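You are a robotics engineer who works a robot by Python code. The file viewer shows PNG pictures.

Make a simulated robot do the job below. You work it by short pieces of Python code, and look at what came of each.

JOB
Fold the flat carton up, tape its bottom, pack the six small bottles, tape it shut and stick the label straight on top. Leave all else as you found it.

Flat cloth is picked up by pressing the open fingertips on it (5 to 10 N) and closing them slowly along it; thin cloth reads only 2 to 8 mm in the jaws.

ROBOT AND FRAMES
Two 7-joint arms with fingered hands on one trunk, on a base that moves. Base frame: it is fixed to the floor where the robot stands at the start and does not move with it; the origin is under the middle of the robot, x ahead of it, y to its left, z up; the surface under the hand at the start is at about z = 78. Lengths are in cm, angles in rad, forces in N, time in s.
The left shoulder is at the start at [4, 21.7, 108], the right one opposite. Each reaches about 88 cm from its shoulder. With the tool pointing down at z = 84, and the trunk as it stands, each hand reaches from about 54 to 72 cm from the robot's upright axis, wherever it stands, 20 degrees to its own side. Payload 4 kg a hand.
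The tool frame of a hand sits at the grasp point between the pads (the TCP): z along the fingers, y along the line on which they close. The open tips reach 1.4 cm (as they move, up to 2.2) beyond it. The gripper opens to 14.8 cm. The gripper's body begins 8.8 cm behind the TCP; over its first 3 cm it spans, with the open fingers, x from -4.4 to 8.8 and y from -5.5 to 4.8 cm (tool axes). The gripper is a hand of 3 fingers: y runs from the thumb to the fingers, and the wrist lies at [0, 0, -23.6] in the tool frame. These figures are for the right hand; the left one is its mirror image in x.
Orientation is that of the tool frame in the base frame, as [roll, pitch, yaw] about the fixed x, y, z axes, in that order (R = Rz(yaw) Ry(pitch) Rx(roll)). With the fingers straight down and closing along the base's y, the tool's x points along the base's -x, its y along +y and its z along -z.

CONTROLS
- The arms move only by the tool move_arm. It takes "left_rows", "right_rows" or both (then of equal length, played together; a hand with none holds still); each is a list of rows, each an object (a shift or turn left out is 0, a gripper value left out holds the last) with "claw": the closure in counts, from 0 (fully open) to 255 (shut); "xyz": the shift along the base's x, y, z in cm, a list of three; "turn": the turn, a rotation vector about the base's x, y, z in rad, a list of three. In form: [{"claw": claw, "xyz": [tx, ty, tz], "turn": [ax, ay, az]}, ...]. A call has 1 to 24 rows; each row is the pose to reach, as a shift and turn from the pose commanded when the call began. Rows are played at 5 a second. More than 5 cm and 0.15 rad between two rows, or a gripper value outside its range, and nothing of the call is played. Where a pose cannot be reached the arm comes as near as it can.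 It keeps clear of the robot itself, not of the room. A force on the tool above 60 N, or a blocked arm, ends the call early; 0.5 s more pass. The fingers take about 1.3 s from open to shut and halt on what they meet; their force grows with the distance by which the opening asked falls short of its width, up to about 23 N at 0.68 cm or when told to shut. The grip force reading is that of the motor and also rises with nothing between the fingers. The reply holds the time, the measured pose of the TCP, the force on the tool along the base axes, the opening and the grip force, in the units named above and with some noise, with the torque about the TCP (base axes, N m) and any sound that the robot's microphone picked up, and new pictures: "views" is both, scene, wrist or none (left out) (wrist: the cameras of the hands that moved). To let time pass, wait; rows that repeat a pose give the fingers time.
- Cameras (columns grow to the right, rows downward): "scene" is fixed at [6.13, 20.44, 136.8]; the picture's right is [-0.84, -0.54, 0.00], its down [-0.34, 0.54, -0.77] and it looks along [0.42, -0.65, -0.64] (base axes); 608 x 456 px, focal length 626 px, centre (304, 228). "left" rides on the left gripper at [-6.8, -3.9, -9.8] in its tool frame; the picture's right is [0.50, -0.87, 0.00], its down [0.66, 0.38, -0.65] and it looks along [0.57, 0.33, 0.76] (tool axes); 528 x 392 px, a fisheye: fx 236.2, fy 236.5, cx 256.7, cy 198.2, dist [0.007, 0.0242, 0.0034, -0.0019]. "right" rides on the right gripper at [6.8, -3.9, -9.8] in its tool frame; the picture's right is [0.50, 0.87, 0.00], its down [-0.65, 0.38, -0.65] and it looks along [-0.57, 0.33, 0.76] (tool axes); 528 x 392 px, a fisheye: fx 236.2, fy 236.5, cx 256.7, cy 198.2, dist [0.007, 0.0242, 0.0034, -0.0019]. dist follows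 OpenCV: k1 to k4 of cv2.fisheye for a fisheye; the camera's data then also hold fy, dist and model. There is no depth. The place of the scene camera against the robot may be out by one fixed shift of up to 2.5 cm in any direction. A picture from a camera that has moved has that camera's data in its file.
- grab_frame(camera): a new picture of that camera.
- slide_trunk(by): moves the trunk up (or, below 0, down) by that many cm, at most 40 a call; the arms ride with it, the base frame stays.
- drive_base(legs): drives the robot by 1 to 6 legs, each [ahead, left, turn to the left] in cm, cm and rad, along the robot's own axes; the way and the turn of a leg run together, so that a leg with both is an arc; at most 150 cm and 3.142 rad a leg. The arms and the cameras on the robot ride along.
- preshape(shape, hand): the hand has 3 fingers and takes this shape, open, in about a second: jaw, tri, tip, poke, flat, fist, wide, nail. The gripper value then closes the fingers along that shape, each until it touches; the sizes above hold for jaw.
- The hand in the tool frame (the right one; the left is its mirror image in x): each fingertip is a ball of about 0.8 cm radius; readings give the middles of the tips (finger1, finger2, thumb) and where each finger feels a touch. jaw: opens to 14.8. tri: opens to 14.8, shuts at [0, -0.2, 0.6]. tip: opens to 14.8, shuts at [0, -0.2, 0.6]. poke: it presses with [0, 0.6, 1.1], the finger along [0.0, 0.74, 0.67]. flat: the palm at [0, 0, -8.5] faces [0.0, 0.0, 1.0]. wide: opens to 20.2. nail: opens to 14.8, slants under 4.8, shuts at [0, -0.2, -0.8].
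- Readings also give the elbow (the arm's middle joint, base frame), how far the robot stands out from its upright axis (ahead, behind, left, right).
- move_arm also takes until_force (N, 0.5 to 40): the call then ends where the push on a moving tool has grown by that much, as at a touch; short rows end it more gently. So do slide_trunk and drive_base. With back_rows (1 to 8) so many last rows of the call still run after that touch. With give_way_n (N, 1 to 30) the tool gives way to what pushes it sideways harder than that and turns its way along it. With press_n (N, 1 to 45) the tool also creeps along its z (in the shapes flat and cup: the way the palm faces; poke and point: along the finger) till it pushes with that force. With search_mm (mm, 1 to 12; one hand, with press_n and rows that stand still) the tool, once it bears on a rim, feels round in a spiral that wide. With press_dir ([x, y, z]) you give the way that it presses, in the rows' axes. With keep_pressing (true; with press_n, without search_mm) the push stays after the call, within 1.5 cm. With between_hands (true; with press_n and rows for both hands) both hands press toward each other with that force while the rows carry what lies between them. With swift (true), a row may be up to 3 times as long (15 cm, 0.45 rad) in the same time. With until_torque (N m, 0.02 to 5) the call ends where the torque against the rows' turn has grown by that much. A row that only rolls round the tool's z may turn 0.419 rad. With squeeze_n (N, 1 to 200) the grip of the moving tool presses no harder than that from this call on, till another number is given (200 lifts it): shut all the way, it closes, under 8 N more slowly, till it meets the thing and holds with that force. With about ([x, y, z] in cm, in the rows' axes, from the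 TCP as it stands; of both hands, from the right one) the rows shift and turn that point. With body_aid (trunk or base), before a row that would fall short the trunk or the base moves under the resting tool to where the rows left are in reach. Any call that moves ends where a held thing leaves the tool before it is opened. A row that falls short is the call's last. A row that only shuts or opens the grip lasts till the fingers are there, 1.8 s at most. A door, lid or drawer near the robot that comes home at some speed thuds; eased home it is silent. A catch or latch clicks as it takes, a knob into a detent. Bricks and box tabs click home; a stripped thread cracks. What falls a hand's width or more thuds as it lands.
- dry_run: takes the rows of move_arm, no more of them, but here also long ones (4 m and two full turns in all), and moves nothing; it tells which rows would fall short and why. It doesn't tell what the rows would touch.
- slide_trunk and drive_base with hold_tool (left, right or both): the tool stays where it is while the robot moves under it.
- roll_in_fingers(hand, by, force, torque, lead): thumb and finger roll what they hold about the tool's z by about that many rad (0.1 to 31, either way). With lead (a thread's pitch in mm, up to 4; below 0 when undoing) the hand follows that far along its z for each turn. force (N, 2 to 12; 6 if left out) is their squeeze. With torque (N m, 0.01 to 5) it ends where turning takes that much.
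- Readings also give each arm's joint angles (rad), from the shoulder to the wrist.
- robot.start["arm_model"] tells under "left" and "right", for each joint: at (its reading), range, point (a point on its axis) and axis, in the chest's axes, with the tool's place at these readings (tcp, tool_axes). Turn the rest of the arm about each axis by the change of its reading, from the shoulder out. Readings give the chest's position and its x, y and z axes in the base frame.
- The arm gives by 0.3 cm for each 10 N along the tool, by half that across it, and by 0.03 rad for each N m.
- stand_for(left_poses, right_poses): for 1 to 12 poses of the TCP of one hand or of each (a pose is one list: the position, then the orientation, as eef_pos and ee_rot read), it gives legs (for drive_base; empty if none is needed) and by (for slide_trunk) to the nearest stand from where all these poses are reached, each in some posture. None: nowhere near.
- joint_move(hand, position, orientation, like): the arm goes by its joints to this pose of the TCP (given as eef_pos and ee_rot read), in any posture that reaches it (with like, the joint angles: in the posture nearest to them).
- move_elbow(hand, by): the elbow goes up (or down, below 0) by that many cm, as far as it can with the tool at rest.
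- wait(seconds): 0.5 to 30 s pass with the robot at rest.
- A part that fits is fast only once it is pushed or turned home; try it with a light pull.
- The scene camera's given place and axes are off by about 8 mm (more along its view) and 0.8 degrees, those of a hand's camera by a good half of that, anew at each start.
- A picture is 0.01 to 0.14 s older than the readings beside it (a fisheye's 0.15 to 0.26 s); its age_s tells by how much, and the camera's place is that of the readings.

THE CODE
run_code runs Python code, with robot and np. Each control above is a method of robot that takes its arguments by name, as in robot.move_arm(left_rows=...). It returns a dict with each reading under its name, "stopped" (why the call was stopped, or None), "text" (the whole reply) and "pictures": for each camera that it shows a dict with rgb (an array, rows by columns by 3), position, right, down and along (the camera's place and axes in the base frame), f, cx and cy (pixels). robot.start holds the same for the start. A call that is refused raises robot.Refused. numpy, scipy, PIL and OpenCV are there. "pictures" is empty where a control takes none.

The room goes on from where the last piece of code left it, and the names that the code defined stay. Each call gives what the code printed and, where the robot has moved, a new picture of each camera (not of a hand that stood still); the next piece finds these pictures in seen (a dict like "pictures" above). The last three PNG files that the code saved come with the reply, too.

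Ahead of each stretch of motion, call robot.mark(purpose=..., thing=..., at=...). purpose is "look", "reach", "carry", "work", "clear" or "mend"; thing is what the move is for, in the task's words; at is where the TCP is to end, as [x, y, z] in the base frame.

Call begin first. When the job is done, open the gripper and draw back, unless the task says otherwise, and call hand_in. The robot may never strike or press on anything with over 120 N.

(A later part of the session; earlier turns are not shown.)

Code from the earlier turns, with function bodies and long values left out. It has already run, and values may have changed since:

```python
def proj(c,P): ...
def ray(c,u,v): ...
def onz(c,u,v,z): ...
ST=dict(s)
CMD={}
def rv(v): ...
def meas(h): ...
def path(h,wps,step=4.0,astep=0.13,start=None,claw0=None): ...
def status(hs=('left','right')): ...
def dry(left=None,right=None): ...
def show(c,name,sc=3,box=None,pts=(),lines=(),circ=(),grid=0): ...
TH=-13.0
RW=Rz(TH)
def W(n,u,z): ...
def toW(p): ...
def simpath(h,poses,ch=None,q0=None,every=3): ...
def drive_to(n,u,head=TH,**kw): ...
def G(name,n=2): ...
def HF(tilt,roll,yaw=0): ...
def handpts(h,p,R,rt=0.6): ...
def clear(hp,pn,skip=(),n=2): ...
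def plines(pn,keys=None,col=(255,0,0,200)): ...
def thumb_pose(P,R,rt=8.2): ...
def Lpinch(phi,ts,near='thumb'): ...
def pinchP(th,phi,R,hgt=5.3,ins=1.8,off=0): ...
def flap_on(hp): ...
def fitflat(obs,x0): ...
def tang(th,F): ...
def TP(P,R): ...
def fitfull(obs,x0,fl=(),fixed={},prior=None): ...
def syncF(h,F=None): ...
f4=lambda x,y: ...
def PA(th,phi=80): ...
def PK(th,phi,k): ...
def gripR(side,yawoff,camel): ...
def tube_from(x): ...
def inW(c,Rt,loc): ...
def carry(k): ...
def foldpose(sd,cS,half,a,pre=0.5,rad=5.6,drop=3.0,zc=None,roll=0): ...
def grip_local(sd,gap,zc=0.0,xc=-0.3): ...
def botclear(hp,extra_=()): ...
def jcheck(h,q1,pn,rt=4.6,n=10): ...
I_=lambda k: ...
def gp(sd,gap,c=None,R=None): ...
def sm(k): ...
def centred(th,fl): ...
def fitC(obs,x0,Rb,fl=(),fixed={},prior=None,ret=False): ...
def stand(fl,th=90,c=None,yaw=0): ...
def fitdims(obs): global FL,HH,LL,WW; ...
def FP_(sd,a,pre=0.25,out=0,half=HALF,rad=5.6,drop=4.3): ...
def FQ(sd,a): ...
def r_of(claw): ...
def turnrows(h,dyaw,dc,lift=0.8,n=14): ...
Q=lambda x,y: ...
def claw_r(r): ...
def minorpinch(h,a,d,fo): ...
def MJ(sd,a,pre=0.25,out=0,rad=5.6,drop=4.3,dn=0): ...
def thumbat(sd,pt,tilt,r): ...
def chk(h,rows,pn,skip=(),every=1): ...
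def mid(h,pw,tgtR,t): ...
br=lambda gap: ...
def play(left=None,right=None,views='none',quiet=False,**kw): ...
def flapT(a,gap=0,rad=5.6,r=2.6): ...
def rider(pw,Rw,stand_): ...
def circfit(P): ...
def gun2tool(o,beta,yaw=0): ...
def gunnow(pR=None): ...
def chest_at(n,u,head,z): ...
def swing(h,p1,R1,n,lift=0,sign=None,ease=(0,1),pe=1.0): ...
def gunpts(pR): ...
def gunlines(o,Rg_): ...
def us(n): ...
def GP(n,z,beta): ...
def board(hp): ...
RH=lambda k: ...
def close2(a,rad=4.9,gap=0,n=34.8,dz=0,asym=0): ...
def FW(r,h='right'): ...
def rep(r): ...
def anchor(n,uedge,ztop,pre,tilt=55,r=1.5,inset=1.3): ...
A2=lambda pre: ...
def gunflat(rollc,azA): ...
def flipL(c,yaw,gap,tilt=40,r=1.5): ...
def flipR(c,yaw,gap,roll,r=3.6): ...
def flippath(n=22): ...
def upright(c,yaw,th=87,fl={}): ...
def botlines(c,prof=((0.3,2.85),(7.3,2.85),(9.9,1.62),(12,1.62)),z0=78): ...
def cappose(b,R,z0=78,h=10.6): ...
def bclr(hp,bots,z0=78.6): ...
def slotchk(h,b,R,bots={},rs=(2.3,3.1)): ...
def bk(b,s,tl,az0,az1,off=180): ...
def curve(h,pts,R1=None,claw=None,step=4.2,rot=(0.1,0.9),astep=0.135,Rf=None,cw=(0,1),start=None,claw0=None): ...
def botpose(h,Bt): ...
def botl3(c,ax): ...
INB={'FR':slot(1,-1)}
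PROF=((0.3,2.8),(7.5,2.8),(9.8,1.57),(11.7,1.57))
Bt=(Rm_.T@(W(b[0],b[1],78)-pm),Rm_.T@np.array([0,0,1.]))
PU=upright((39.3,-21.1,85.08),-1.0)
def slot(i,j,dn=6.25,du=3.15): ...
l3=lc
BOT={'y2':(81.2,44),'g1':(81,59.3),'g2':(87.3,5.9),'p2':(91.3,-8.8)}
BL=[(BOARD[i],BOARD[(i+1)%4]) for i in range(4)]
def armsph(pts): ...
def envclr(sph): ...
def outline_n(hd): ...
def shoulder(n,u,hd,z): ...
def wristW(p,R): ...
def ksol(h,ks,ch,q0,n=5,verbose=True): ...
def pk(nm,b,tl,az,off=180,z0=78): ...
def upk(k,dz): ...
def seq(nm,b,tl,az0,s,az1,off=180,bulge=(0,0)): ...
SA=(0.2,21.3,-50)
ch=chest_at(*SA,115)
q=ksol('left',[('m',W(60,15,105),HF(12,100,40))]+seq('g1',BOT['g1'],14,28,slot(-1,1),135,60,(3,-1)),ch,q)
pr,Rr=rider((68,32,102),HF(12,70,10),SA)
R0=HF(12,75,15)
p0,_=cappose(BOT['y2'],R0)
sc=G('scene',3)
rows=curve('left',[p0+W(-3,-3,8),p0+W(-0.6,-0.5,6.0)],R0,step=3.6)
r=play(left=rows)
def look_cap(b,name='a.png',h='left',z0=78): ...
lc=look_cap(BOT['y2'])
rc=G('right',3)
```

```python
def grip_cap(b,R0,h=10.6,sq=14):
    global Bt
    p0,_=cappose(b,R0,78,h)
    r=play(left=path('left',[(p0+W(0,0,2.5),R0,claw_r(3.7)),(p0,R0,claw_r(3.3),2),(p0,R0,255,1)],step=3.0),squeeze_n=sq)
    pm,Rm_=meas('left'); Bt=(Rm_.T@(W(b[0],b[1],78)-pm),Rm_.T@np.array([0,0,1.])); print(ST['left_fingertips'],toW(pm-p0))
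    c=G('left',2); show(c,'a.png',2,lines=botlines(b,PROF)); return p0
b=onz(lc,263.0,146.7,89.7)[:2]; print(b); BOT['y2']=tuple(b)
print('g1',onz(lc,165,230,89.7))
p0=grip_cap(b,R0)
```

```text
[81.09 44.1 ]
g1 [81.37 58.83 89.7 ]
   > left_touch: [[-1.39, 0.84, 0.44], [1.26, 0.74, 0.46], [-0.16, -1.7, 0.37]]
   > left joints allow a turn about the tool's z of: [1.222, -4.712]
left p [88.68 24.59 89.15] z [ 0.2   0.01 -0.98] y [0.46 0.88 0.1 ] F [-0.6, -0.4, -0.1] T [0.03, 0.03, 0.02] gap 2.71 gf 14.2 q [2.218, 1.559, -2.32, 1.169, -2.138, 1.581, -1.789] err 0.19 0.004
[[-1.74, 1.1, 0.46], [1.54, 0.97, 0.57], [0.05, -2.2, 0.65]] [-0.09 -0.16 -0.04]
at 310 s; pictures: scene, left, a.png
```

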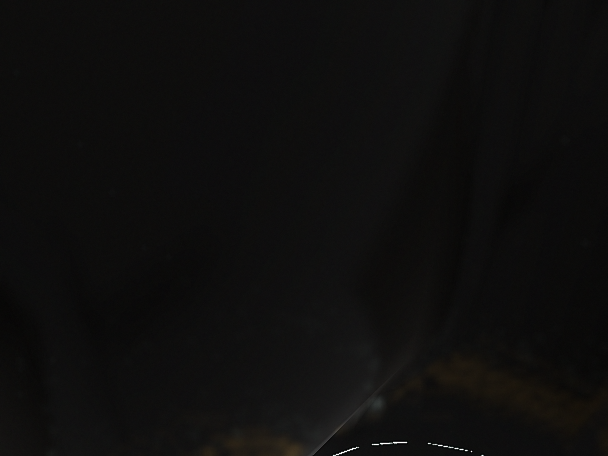

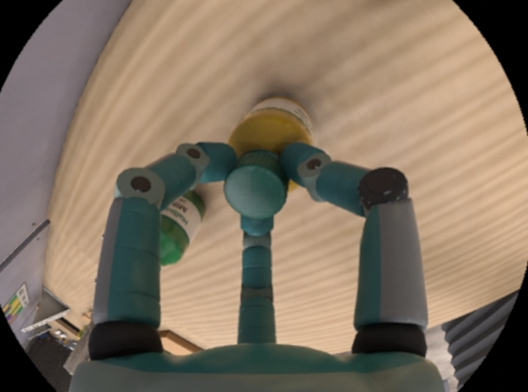

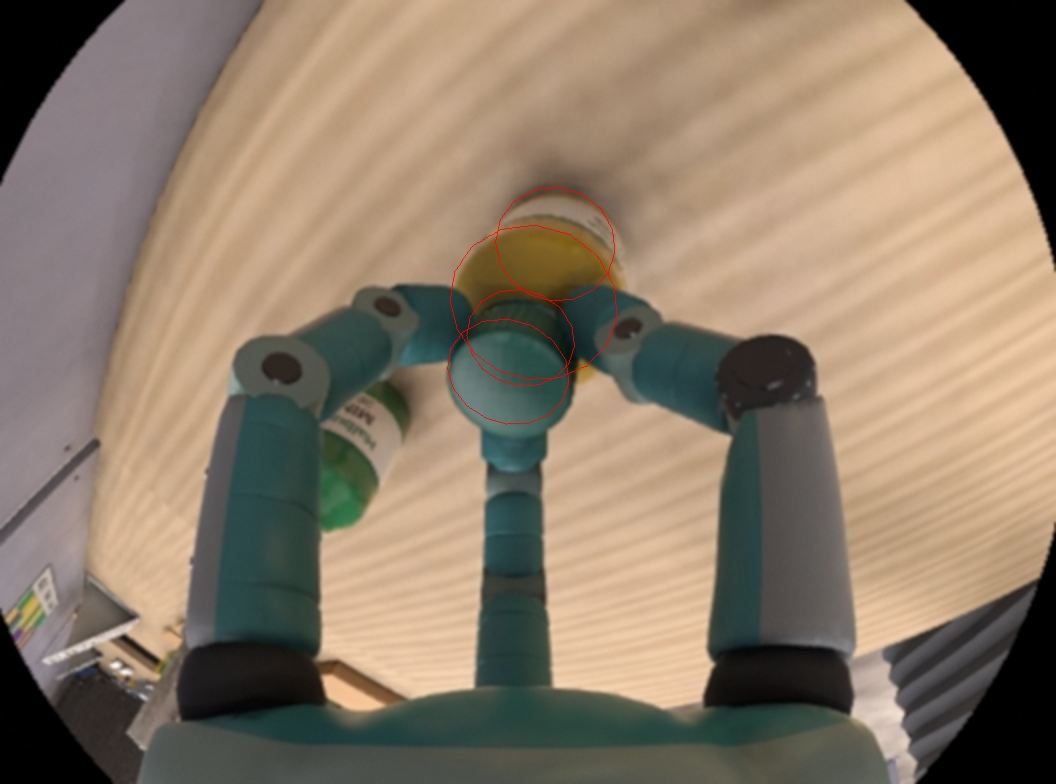

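```python
def setBt(): 
    global Bt
    ax=Bt[1]; Bt=(np.array([0,0,0.6])-10.6*ax,ax)
setBt()
R1=HF(12,105,45); s_=slot(1,1,6.3,3.15); p1,_=cappose(s_,R1,78.6); w=toW(p1); print(w,slotchk('left',s_,R1,INB))
robot.mark(purpose='carry',thing='third small bottle (yellow) into the carton',at=p1.tolist())
rows=curve('left',[p0+W(-0.8,-1,4.5),W(72,27,102),W(60,5,110),W(50,-10,112.8),W(w[0]-0.3,w[1]-0.5,111.3)],R1,step=4.5)
dry(left=rows+path('left',[(p1,R1)],start=rows[-1][:2]))
r=play(left=rows,squeeze_n=14)
lc=G('left',2); c_,ax_=botpose('left',Bt); print(c_,ax_)
show(lc,'a.png',2,lines=botl3(c_,ax_)+plines(PU)+sum([botlines(b,PROF,78.6) for b in INB.values()],[]))
```

```text
[ 45.2  -18.25  89.79] [(0.4, 'fb0', 'tL'), (0.2, 'fb0', 'tL'), (-0.3, 'th1', 'FR')]
every row is in reach
left fingertips at the last pose, as now bent (base frame): [[41.6, -26.8, 89.7], [38.3, -27.0, 89.0], [40.0, -30.1, 88.9]]
   > left_touch: [[-1.47, 0.86, 0.61], [1.22, 0.74, 0.73], [-0.09, -1.4, 0.36]]
   > left joints allow a turn about the tool's z of: [2.443, -3.84]
left p [ 39.36 -28.35 111.29] z [ 0.18  0.11 -0.98] y [-0.04  0.99  0.1 ] F [0.6, -0.7, -2.7] T [0.0, 0.05, 0.02] gap 2.42 gf 14.2 q [2.018, 0.049, -1.847, 0.845, -2.084, 2.33, -0.56] err 0.18 0.001
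[ 44.84 -18.64 100.1 ] [-0. -0.  1.]
at 315 s; pictures: scene, left, a.png
```

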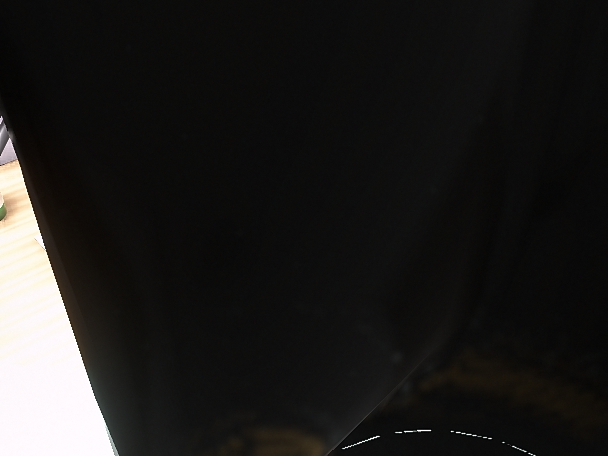

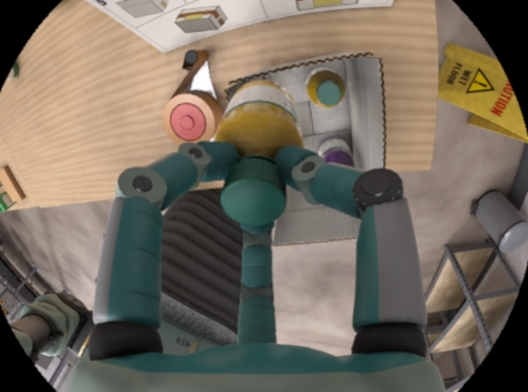

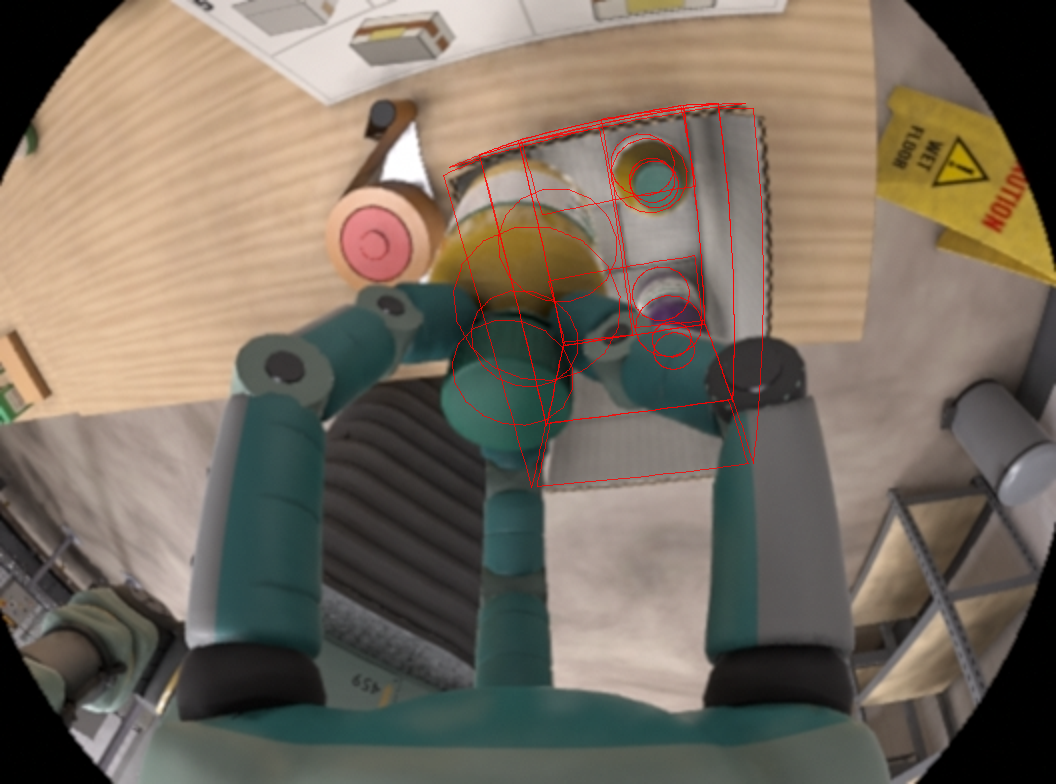

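```python
lc=G('left',5); print(ST['left_fingertips'],ST['left_touch'])
show(lc,'a.png',7,box=(195,65,325,245),grid=10)
```

```text
[[-1.82, 1.01, 0.55], [1.45, 0.97, 0.51], [-0.02, -1.82, 0.48]] [[-1.47, 0.86, 0.61], [1.22, 0.74, 0.73], [-0.09, -1.4, 0.36]]
at 315 s; pictures: a.png
```

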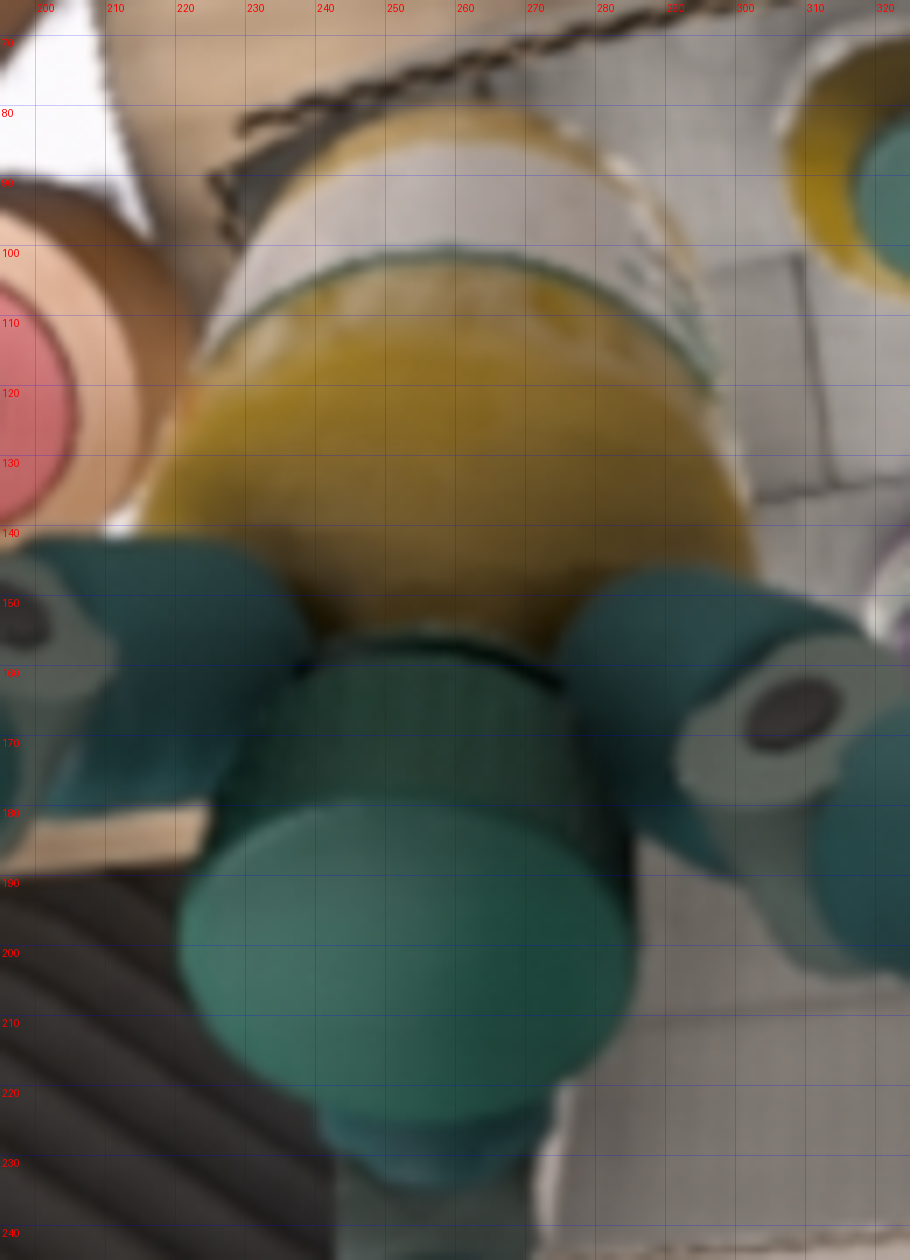

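```python
from scipy.optimize import least_squares
def ring(c,ax,z,r_,N=180):
    a=np.cross(ax,[1,0,0]); a/=np.linalg.norm(a); b=np.cross(ax,a); t=np.linspace(0,2*np.pi,N)[:,None]
    return c+ax*z+r_*(a*np.cos(t)+b*np.sin(t))
def fitbot(cam,rings,sil,c0,ax0):
    def mk(x): ax=np.array([x[3],x[4],1.]); ax/=np.linalg.norm(ax); return x[:3]-ax*10.6,ax
    def res(x):
        c,ax=mk(x); o=[]
        for z,r_,pts in rings:
            uv=proj(cam,ring(c,ax,z,r_,720))
            o+=[np.linalg.norm(uv-p,axis=1).min() for p in np.array(pts,float)]
        for p in sil:
            d=ray(cam,*p); nrm=np.cross(d,ax); nrm/=np.linalg.norm(nrm); o.append((abs((c-cam['position'])@nrm)-2.8)*14)
        return np.array(o)
    o=least_squares(res,np.r_[c0+ax0*10.6,ax0[:2]/ax0[2]],diff_step=None,x_scale=[1,1,1,.1,.1],method='trf',jac='3-point'); c,ax=mk(o.x); print(o.fun.round(1)); return c,ax
rings=[(11.7,1.57,[(220.5,199),(226,186.5),(248,178.8),(275,185),(286,202),(276,219),(253,225.3),(230,218)]),(9.8,1.57,[(240,161),(254,157.8),(270,162)]),(0.2,2.8,[(245,83),(260,79.7),(275,83)])]
ax0=np.array([-0.25,-0.1,0.96]); c2_,ax2=fitbot(lc,rings,[(229,103),(222,121),(295,105),(299,126)],c_+[2.5,1,0.6],ax0)
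print(c2_,ax2,'tilt',np.degrees(np.arccos(ax2[2])),'cap mid',c2_+10.6*ax2, 'in tool',meas('left')[1].T@(RW@ax2), 'TCP',toW(meas('left')[0]))
show(lc,'a.png',7,box=(195,65,325,245),lines=botl3(c2_,ax2))
```

```text
[0.2 1.7 1.1 1.8 0.9 0.7 0.3 0.3 2.2 2.1 2.3 0.8 0.1 0.7 1.1 0.4 1.4 0.8]
[ 46.64 -17.65 101.27] [-0.19 -0.08  0.98] tilt 11.892479579032305 cap mid [ 44.63 -18.51 111.64] in tool [ 0.02  0.07 -1.  ] TCP [ 44.73 -18.77 111.29]
at 315 s; pictures: a.png
```

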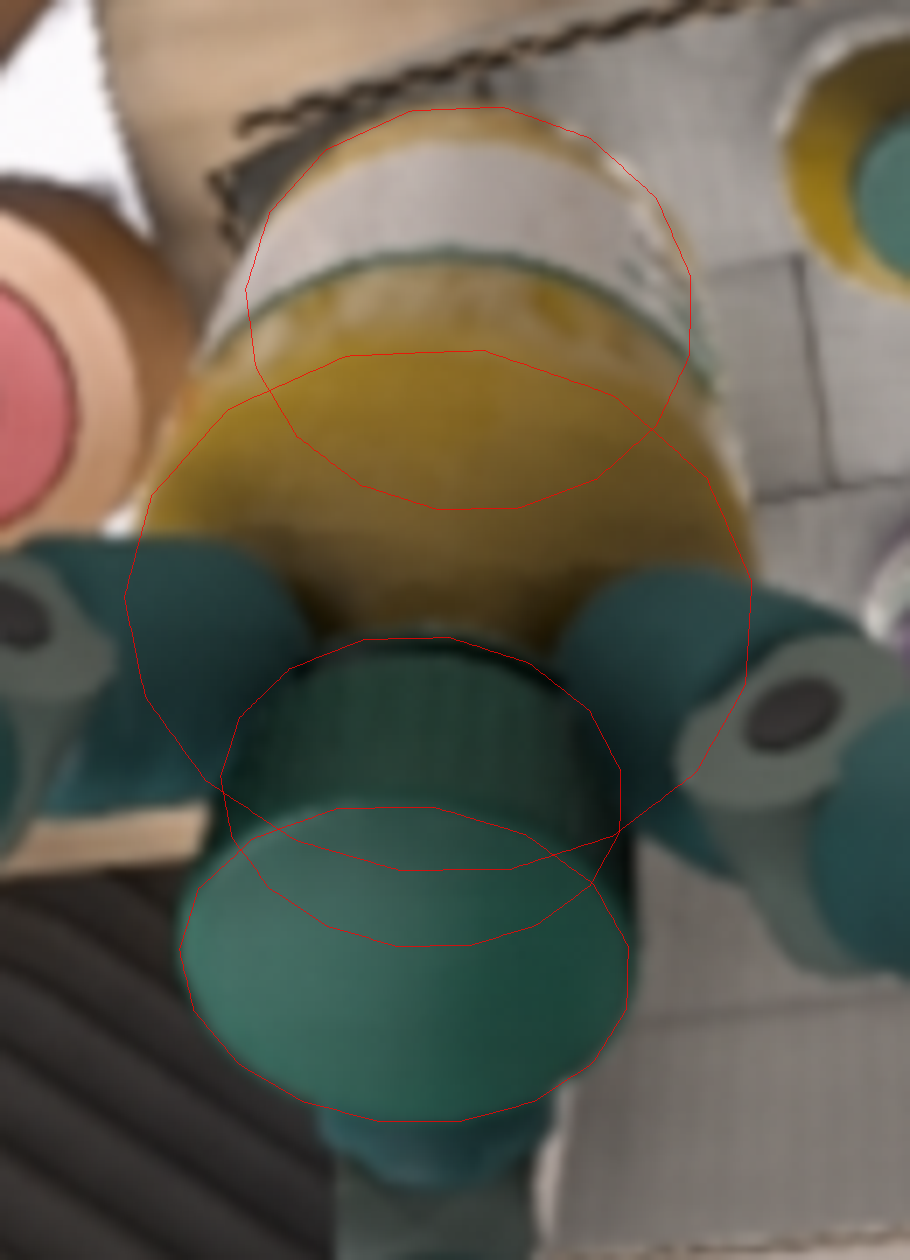

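```python
pm,Rm_=meas('left'); Bt=(Rm_.T@(RW@c2_-pm),Rm_.T@(RW@ax2)); print(Bt)
def upright_pose(Bt,s,yaz,z0=78.6,lean=(0,0)):
    R=HF(0,yaz,0); a=R@Bt[1]; w_=np.cross(a,[0,0,1.]); R=rv(w_/np.linalg.norm(w_)*np.arcsin(np.linalg.norm(w_)))@R
    R=RW@rv(np.radians(lean[0])*np.array([np.sin(np.radians(lean[1])),-np.cos(np.radians(lean[1])),0]))@RW.T@R
    return W(s[0],s[1],z0)-R@Bt[0],R
print('caps',onz(l3,126,88,90.3),onz(l3,256,103,90.4),onz(lc,329.5,91.5,90.3))
s_=np.array([39.15,-24.45]); p1,R1=upright_pose(Bt,s_,150,lean=(2,270)); w=toW(p1); print(w,toW(R1[:,2]))
for rt in (2.0,3.3):
    print([clear(handpts('left',p1+[0,0,dz],R1,rt),PU,(),2) for dz in (0,3)],bclr(handpts('left',p1,R1,rt),INB))
robot.mark(purpose='carry',thing='third small bottle (yellow) into the carton',at=p1.tolist())
rows=path('left',[(W(w[0],w[1]+0.5,110.7),R1)],step=3)
dry(left=rows+path('left',[(p1,R1)],start=rows[-1][:2]))
r=play(left=rows,squeeze_n=14)
lc=G('left',3); c_,ax_=botpose('left',Bt); print(c_,ax_)
show(lc,'a.png',2.4,lines=botl3(c_,ax_)+plines(PU)+sum([botlines(b,PROF,78.6) for b in INB.values()],[]),grid=50)
```

```text
(array([-0.28, -0.48, 10.25]), array([ 0.02,  0.07, -1.  ]))
caps [ 45.34 -24.42  90.3 ] [ 32.65 -24.87  90.4 ] [ 45.43 -24.5   90.3 ]
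[ 39.37 -24.27  88.86] [-0.08 -0.02 -1.  ]
[[(0.4, 'cam', 'tL'), (0.6, 'body', 'tG')], [(0.6, 'fa0', 'tG'), (1.6, 'cam', 'tL')]] (0.7, 'th1', 'FR')
[[(0.4, 'cam', 'tL'), (0.4, 'fa0', 'tG')], [(0.4, 'fa0', 'tG'), (1.2, 'th2', 'G')]] (0.5, 'th1', 'FR')
every row is in reach
left fingertips at the last pose, as now bent (base frame): [[33.2, -30.5, 88.2], [31.1, -33.0, 88.4], [34.1, -33.8, 88.2]]
   > left_touch: [[-1.47, 0.81, 0.73], [1.22, 0.88, 0.7], [-0.08, -1.28, 0.45]]
   > left joints allow a turn about the tool's z of: [3.316, -2.967]
left p [ 32.96 -32.08 110.78] z [-0.08  0.   -1.  ] y [-0.73  0.69  0.06] F [0.6, -0.4, -2.3] T [0.03, -0.03, -0.02] gap 2.47 gf 14.0 q [1.894, 0.003, -1.52, 0.726, -2.145, 2.29, 0.29] err 0.12 0.005
[ 39.07 -24.01 100.52] [0.   0.03 1.  ]
at 318 s; pictures: scene, left, a.png
```

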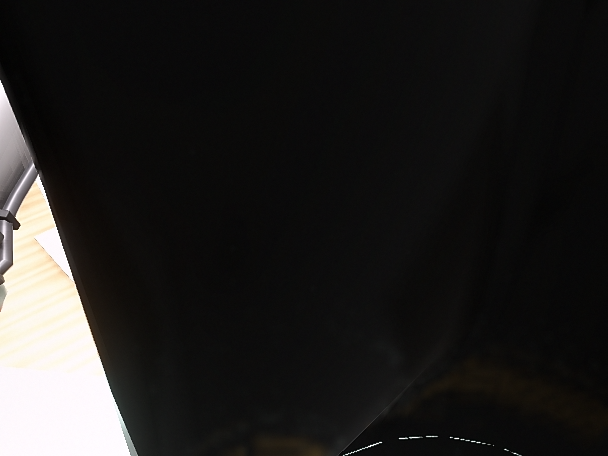

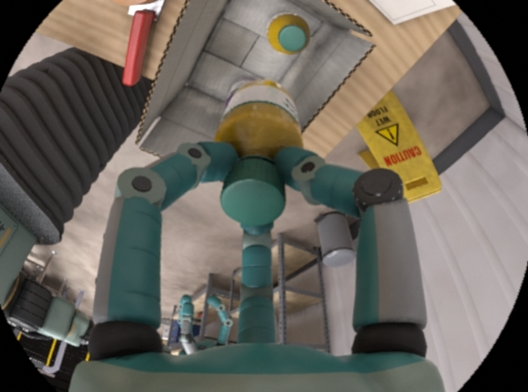

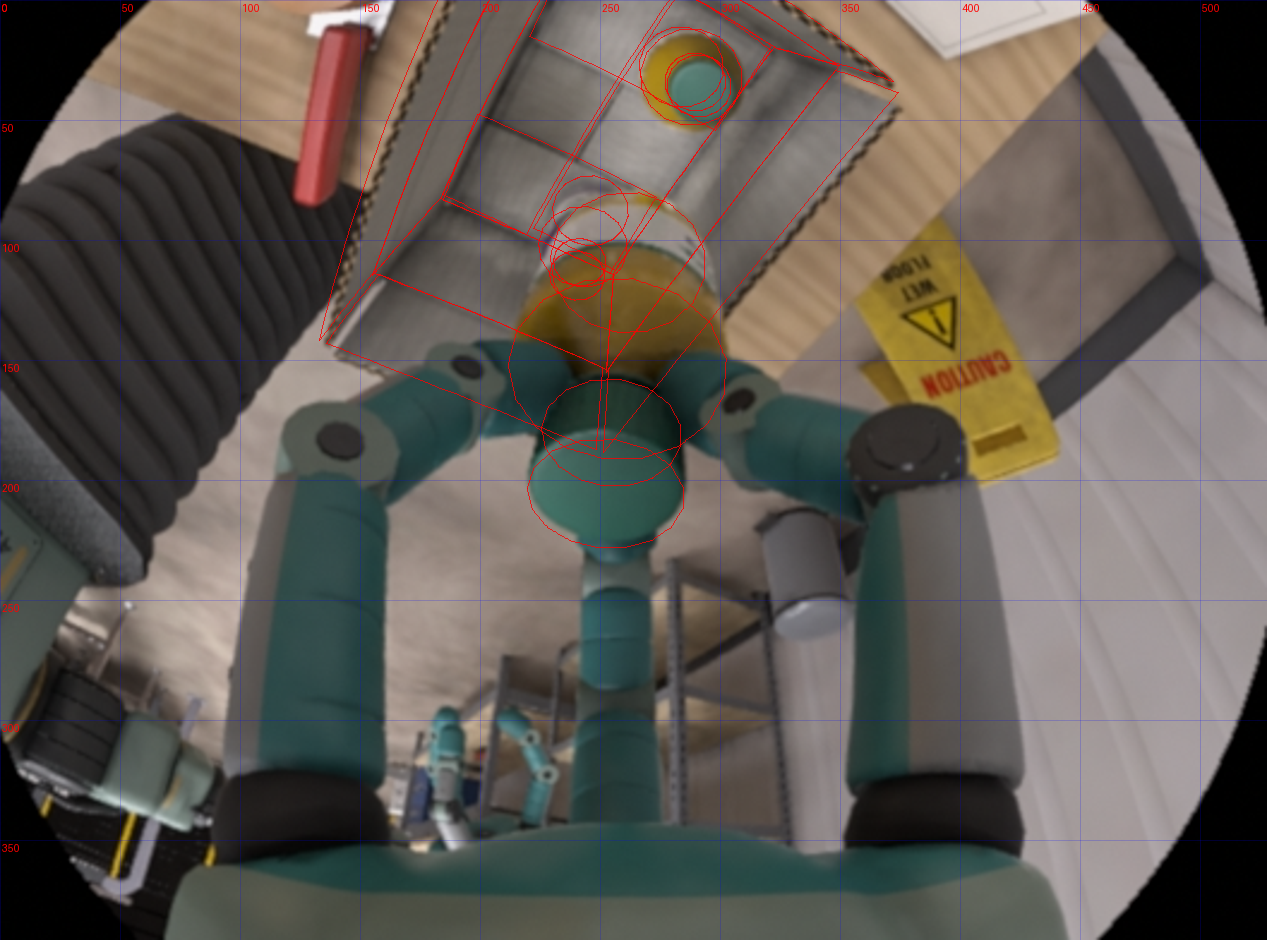

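```python
s_=np.array([39.05,-24.5]); p1,R1=upright_pose(Bt,s_,150,lean=(2.2,305)); w=toW(p1); print(w)
INB['FR']=np.array([45.4,-24.5]); INB['NR']=np.array([32.7,-24.8])
r=play(left=path('left',[(p1+W(0,0,9.5),R1)],step=3.3),quiet=True); status(['left'])
r=play(left=path('left',[(p1+W(0,0,1.5),R1)],step=1.6),quiet=True,until_force=3); status(['left'])
if not r['stopped']: r=play(left=path('left',[(p1+W(0,0,-0.8),R1)],step=0.5),until_force=2.5)
c_,ax_=botpose('left',Bt); print(c_,ax_)
```

```text
[ 39.05 -24.35  88.86]
left p [ 32.48 -32.44  98.16] z [-0.05 -0.   -1.  ] y [-0.73  0.68  0.04] F [0.1, 0.1, -2.7] T [0.02, -0.02, 0.0] gap 2.54 gf 13.9 q [1.66, 0.075, -1.478, 0.979, -2.204, 2.063, 0.571] err 0.23 0.005
left p [ 32.58 -32.64  90.32] z [-0.05 -0.   -1.  ] y [-0.73  0.68  0.04] F [0.1, 0.1, -2.7] T [0.0, -0.02, -0.02] gap 2.46 gf 14.0 q [1.524, 0.084, -1.485, 1.002, -2.239, 1.932, 0.642] err 0.13 0.005
   > left_touch: [[-1.66, 0.89, 0.83], [1.15, 0.94, 0.75], [-0.14, -1.3, 0.37]]
   > left joints allow a turn about the tool's z of: [3.665, -2.618]
   > stopped in row 5 (left hand): the force on the tool changed by as much as was asked; the commanded pose now lies on the row's line, as far along as the tool got
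STOPPED stopped in row 5 (left hand): the force on the tool changed by as much as was asked; the commanded pose now lies on the row's line, as far along as the tool got 
left p [ 32.48 -32.64  88.85] z [-0.05 -0.01 -1.  ] y [-0.73  0.68  0.03] F [-0.1, 1.1, -0.3] T [-0.14, 0.01, 0.01] gap 2.48 gf 13.7 q [1.497, 0.082, -1.487, 1.004, -2.244, 1.904, 0.658] err 0.00 0.000
[ 39.04 -24.69  78.59] [-0.03  0.04  1.  ]
at 325 s; pictures: scene, left
```

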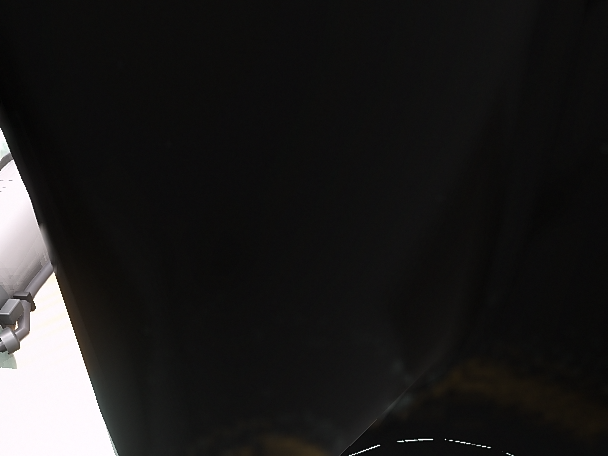

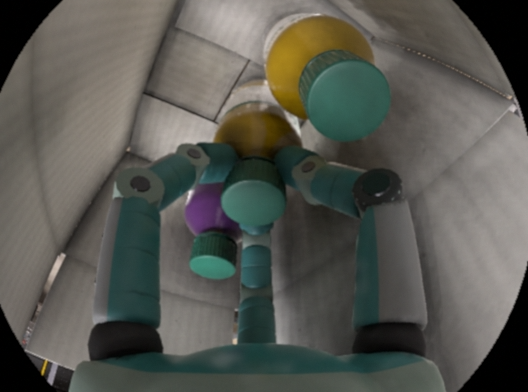

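```python
INB['MR']=c_[:2].copy()
pc,Rc=CMD['left']; w=toW(pc)
robot.mark(purpose='clear',thing='third small bottle',at=W(w[0]+0.5,w[1]+2,102.5).tolist())
r=play(left=[(pc+W(0,0.15,0),Rc,claw_r(3.15))]+path('left',[(pc+W(0,0.3,3.5),Rc,claw_r(3.15)),(pc+W(0.5,2,13.7),Rc,claw_r(3.15))],step=3.5,claw0=claw_r(3.15)))
lc=G('left',2); l5=lc
show(lc,'b.png',2,lines=sum([botlines(b,PROF,78.6) for b in INB.values()],[])+plines(PU))
BOT['g1']=(81.3,59.0)
R0=HF(13,208,28); p0,_=cappose(BOT['g1'],R0,78,10.75)
rows=curve('left',[W(44,-14,104.5),W(58,8,104.5),W(72,38,101),p0+W(-0.6,-0.5,6.0)],R0,claw=claw_r(4.2),step=4.7,cw=(0.3,0.9))
print(len(rows),[ (clear(handpts('left',p,R,r_of(c)),PU,(),1)[0][0],envclr(handpts('left',p,R,r_of(c)))[0]) for p,R,c in rows])
dry(left=rows+path('left',[(p0,R0)],start=rows[-1][:2]))
```

```text
> left joints allow a turn about the tool's z of: [3.491, -2.793]
left p [ 33.28 -30.86 102.71] z [-0.05  0.   -1.  ] y [-0.73  0.68  0.04] F [0.0, -0.2, -0.3] T [0.0, 0.01, 0.01] gap 4.63 gf 0.0 q [1.756, 0.122, -1.508, 1.037, -2.136, 2.112, 0.565] err 0.22 0.008
20 [(3.1, 23.8), (4.0, 22.2), (3.9, 20.2), (5.9, 17.9), (8.9, 15.6), (12.5, 13.4), (16.3, 11.2), (20.3, 10.3), (24.3, 11.4), (28.3, 14.0), (32.4, 16.0), (36.7, 18.5), (40.9, 21.3), (45.3, 23.2), (49.7, 21.5), (54.1, 19.9), (58.5, 18.3), (62.9, 16.8), (67.3, 15.1), (71.5, 13.4)]
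every row is in reach
left fingertips at the last pose, as now bent (base frame): [[90.2, 41.5, 88.4], [91.6, 36.3, 88.4], [95.5, 40.1, 89.5]]
at 327 s; pictures: scene, left, b.png
```

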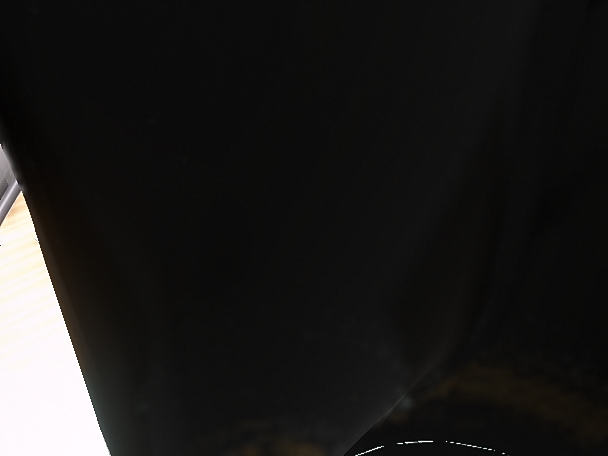

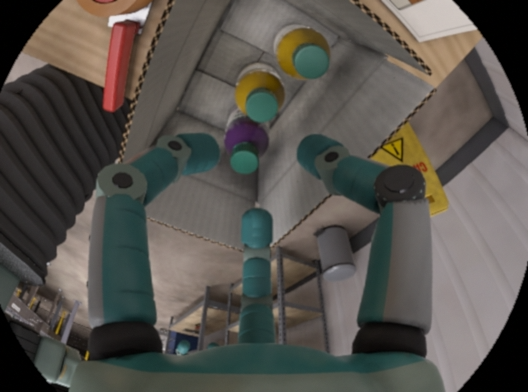

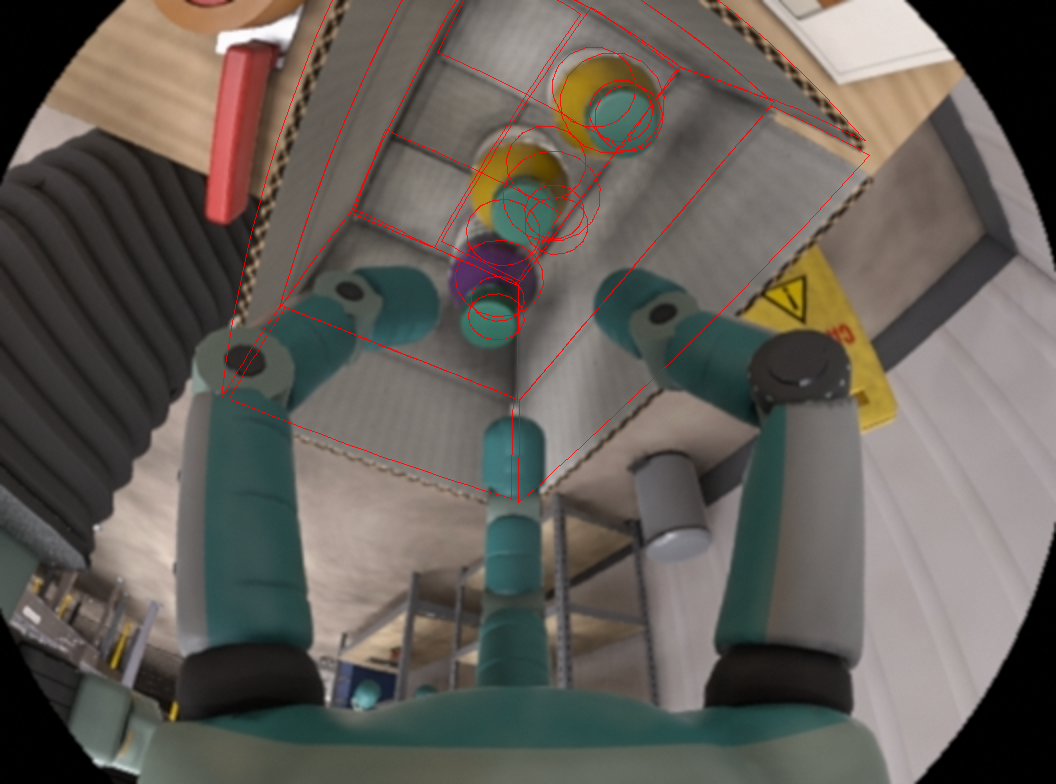

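```python
lc=G('left',5); l5=lc
b=onz(lc,262.3,105,90.1); print(b,onz(lc,311.7,61,90.3),onz(lc,244.5,160,90.3))
show(lc,'a.png',7,box=(205,15,345,185),lines=botlines(b,PROF,78.4),grid=10)
```

```text
[ 38.92 -22.93  90.1 ] [ 45.12 -24.38  90.3 ] [ 32.35 -24.52  90.3 ]
at 327 s; pictures: a.png
```

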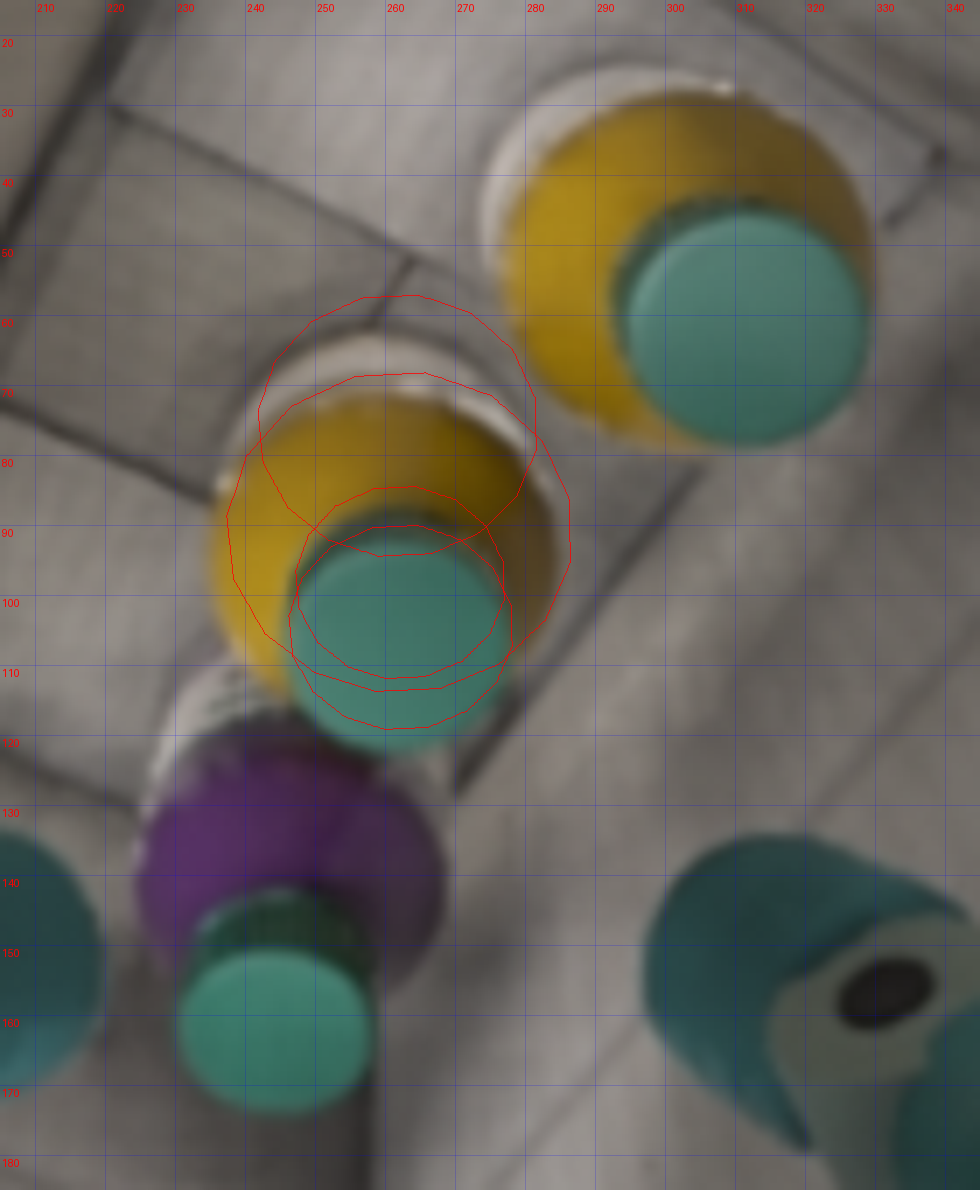

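```python
INB={'FR':np.array([45.2,-24.45]),'NR':np.array([32.45,-24.6]),'MR':np.array([38.65,-22.95])}
robot.mark(purpose='reach',thing='fourth small bottle (green, far left)',at=p0.tolist())
r=play(left=rows)
lc=look_cap(BOT['g1'])
```

```text
> left joints allow a turn about the tool's z of: [2.967, -2.967]
left p [91.54 38.74 95.44] z [ 0.21  0.06 -0.97] y [-0.94 -0.25 -0.22] F [-0.5, 0.4, -0.8] T [0.0, -0.01, -0.03] gap 6.68 gf 0.1 q [1.911, 1.646, -1.67, 0.876, -2.475, 1.885, -0.035] err 0.18 0.010
[256.54 133.85]
at 333 s; pictures: scene, left, a.png
```

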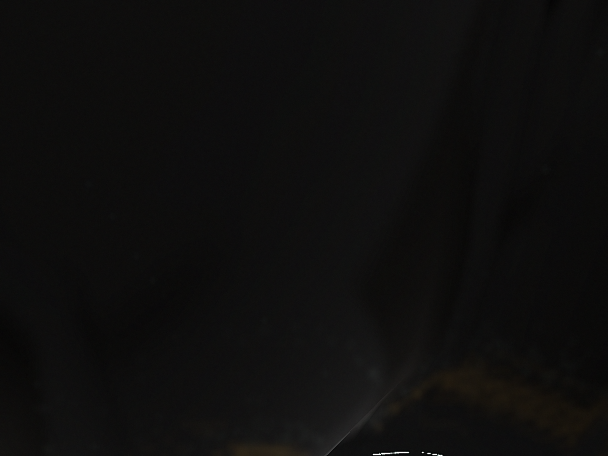

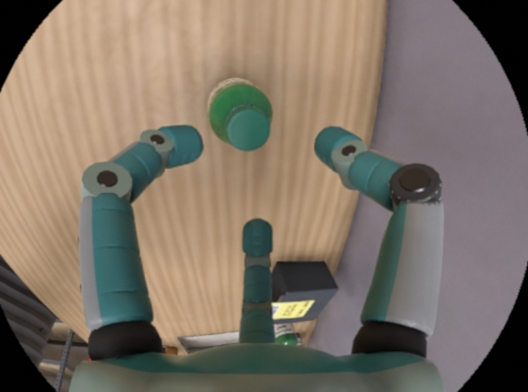

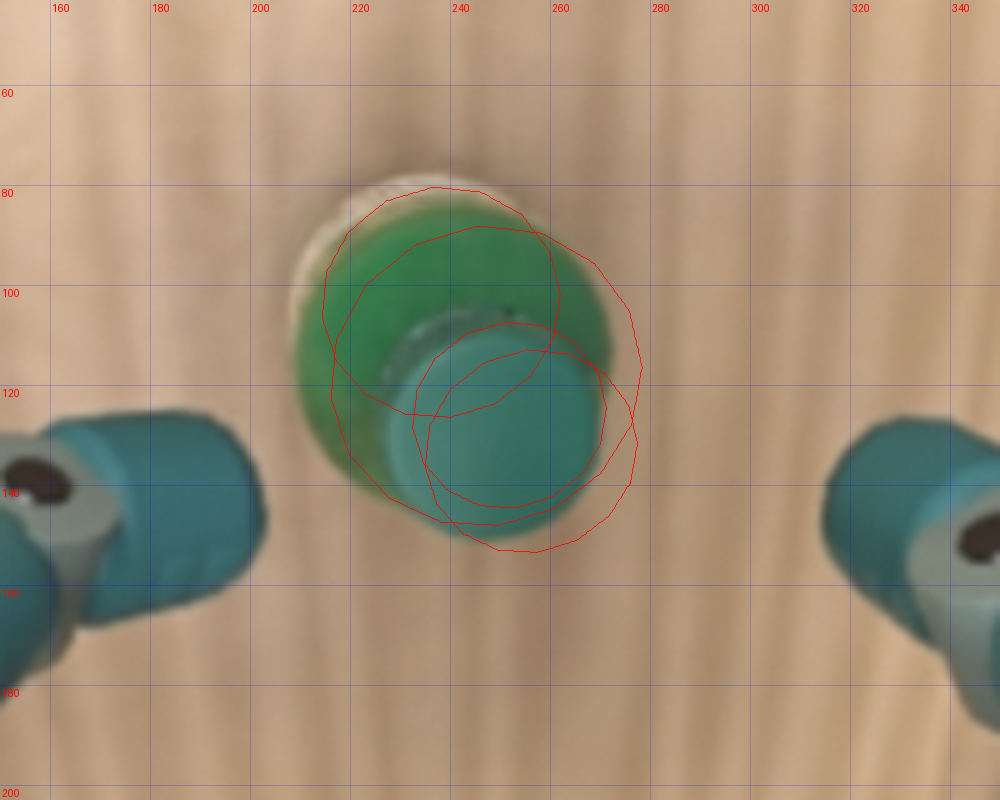

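```python
b=onz(lc,248.5,130.3,89.7)[:2]; print(b); BOT['g1']=tuple(b); l6=lc
R0=HF(11.5,208,28)
p0=grip_cap(b,R0,10.75,12)
```

```text
[80.73 59.34]
   > left_touch: [[-1.29, 0.64, 0.65], [1.09, 0.5, 0.71], [-0.18, -2.14, 0.41]]
   > left joints allow a turn about the tool's z of: [2.967, -2.967]
left p [91.79 39.53 89.29] z [ 0.19  0.05 -0.98] y [-0.95 -0.25 -0.19] F [-0.7, -0.6, 0.3] T [0.0, 0.01, 0.02] gap 2.9 gf 9.2 q [1.803, 1.628, -1.869, 0.778, -2.11, 1.604, 0.049] err 0.15 0.006
[[-1.75, 1.09, 0.52], [1.49, 0.87, 0.6], [-0.04, -2.63, 0.64]] [-0.08 -0.12 -0.05]
at 336 s; pictures: scene, left, a.png
```

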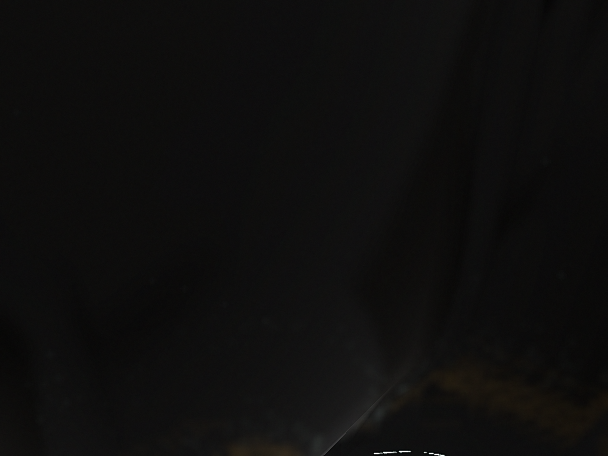

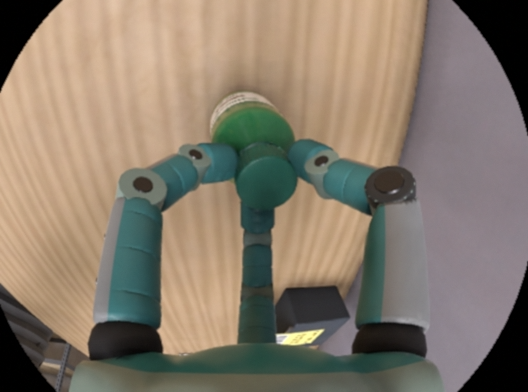

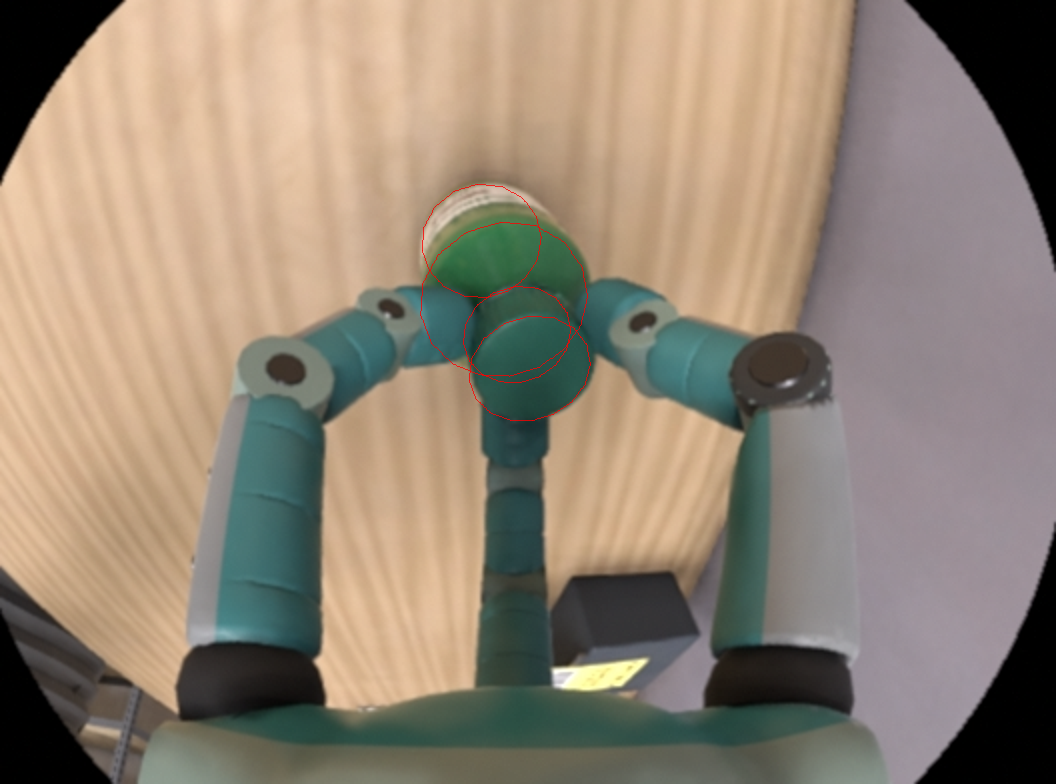

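```python
PU=upright((39.0,-21.45,85.08),-1.0); CC=np.array([39.0,-21.45])
def place_pose(Bt,s,R,z0=78.6): return W(s[0],s[1],z0)-R@Bt[0]
R1=HF(11.5,225,45); s_=slot(1,1,6.35,3.15); p1=place_pose(Bt,s_,R1); w=toW(p1); print(w,slotchk('left',s_,R1,INB))
robot.mark(purpose='carry',thing='fourth small bottle (green) into the carton',at=p1.tolist())
rows=curve('left',[p0+W(-0.8,-1.2,4.5),W(73,38,101),W(61,10,108.5),W(50,-10,112.8),W(w[0]-0.3,w[1]-0.5,111.4)],R1,step=4.4)
dry(left=rows+path('left',[(p1,R1)],start=rows[-1][:2]))
r=play(left=rows,squeeze_n=12)
lc=G('left',3); c_,ax_=botpose('left',Bt); print(c_,ax_); l7=lc
show(lc,'a.png',2.4,lines=botl3(c_,ax_)+plines(PU)+sum([botlines(b,PROF,78.6) for b in INB.values()],[]))
```

```text
[ 45.06 -18.66  89.89] [(0.1, 'th0', 'tL'), (-0.1, 'th0', 'tL'), (-0.3, 'fa1', 'FR')]
every row is in reach
left fingertips at the last pose, as now bent (base frame): [[38.0, -27.3, 89.1], [39.8, -29.9, 89.1], [41.9, -26.8, 89.8]]
   > left_touch: [[-1.32, 0.61, 0.6], [0.95, 0.5, 0.63], [-0.1, -2.07, 0.48]]
   > left joints allow a turn about the tool's z of: [4.538, -1.745]
left p [ 38.99 -28.63 111.35] z [ 0.16  0.11 -0.98] y [-0.83 -0.52 -0.19] F [-0.3, -1.1, -2.7] T [-0.03, 0.02, 0.01] gap 2.89 gf 12.0 q [1.963, 0.049, -1.695, 0.813, -2.3, 2.463, 1.447] err 0.34 0.007
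[ 44.53 -18.88 100.06] [ 0. -0.  1.]
at 342 s; pictures: scene, left, a.png
```

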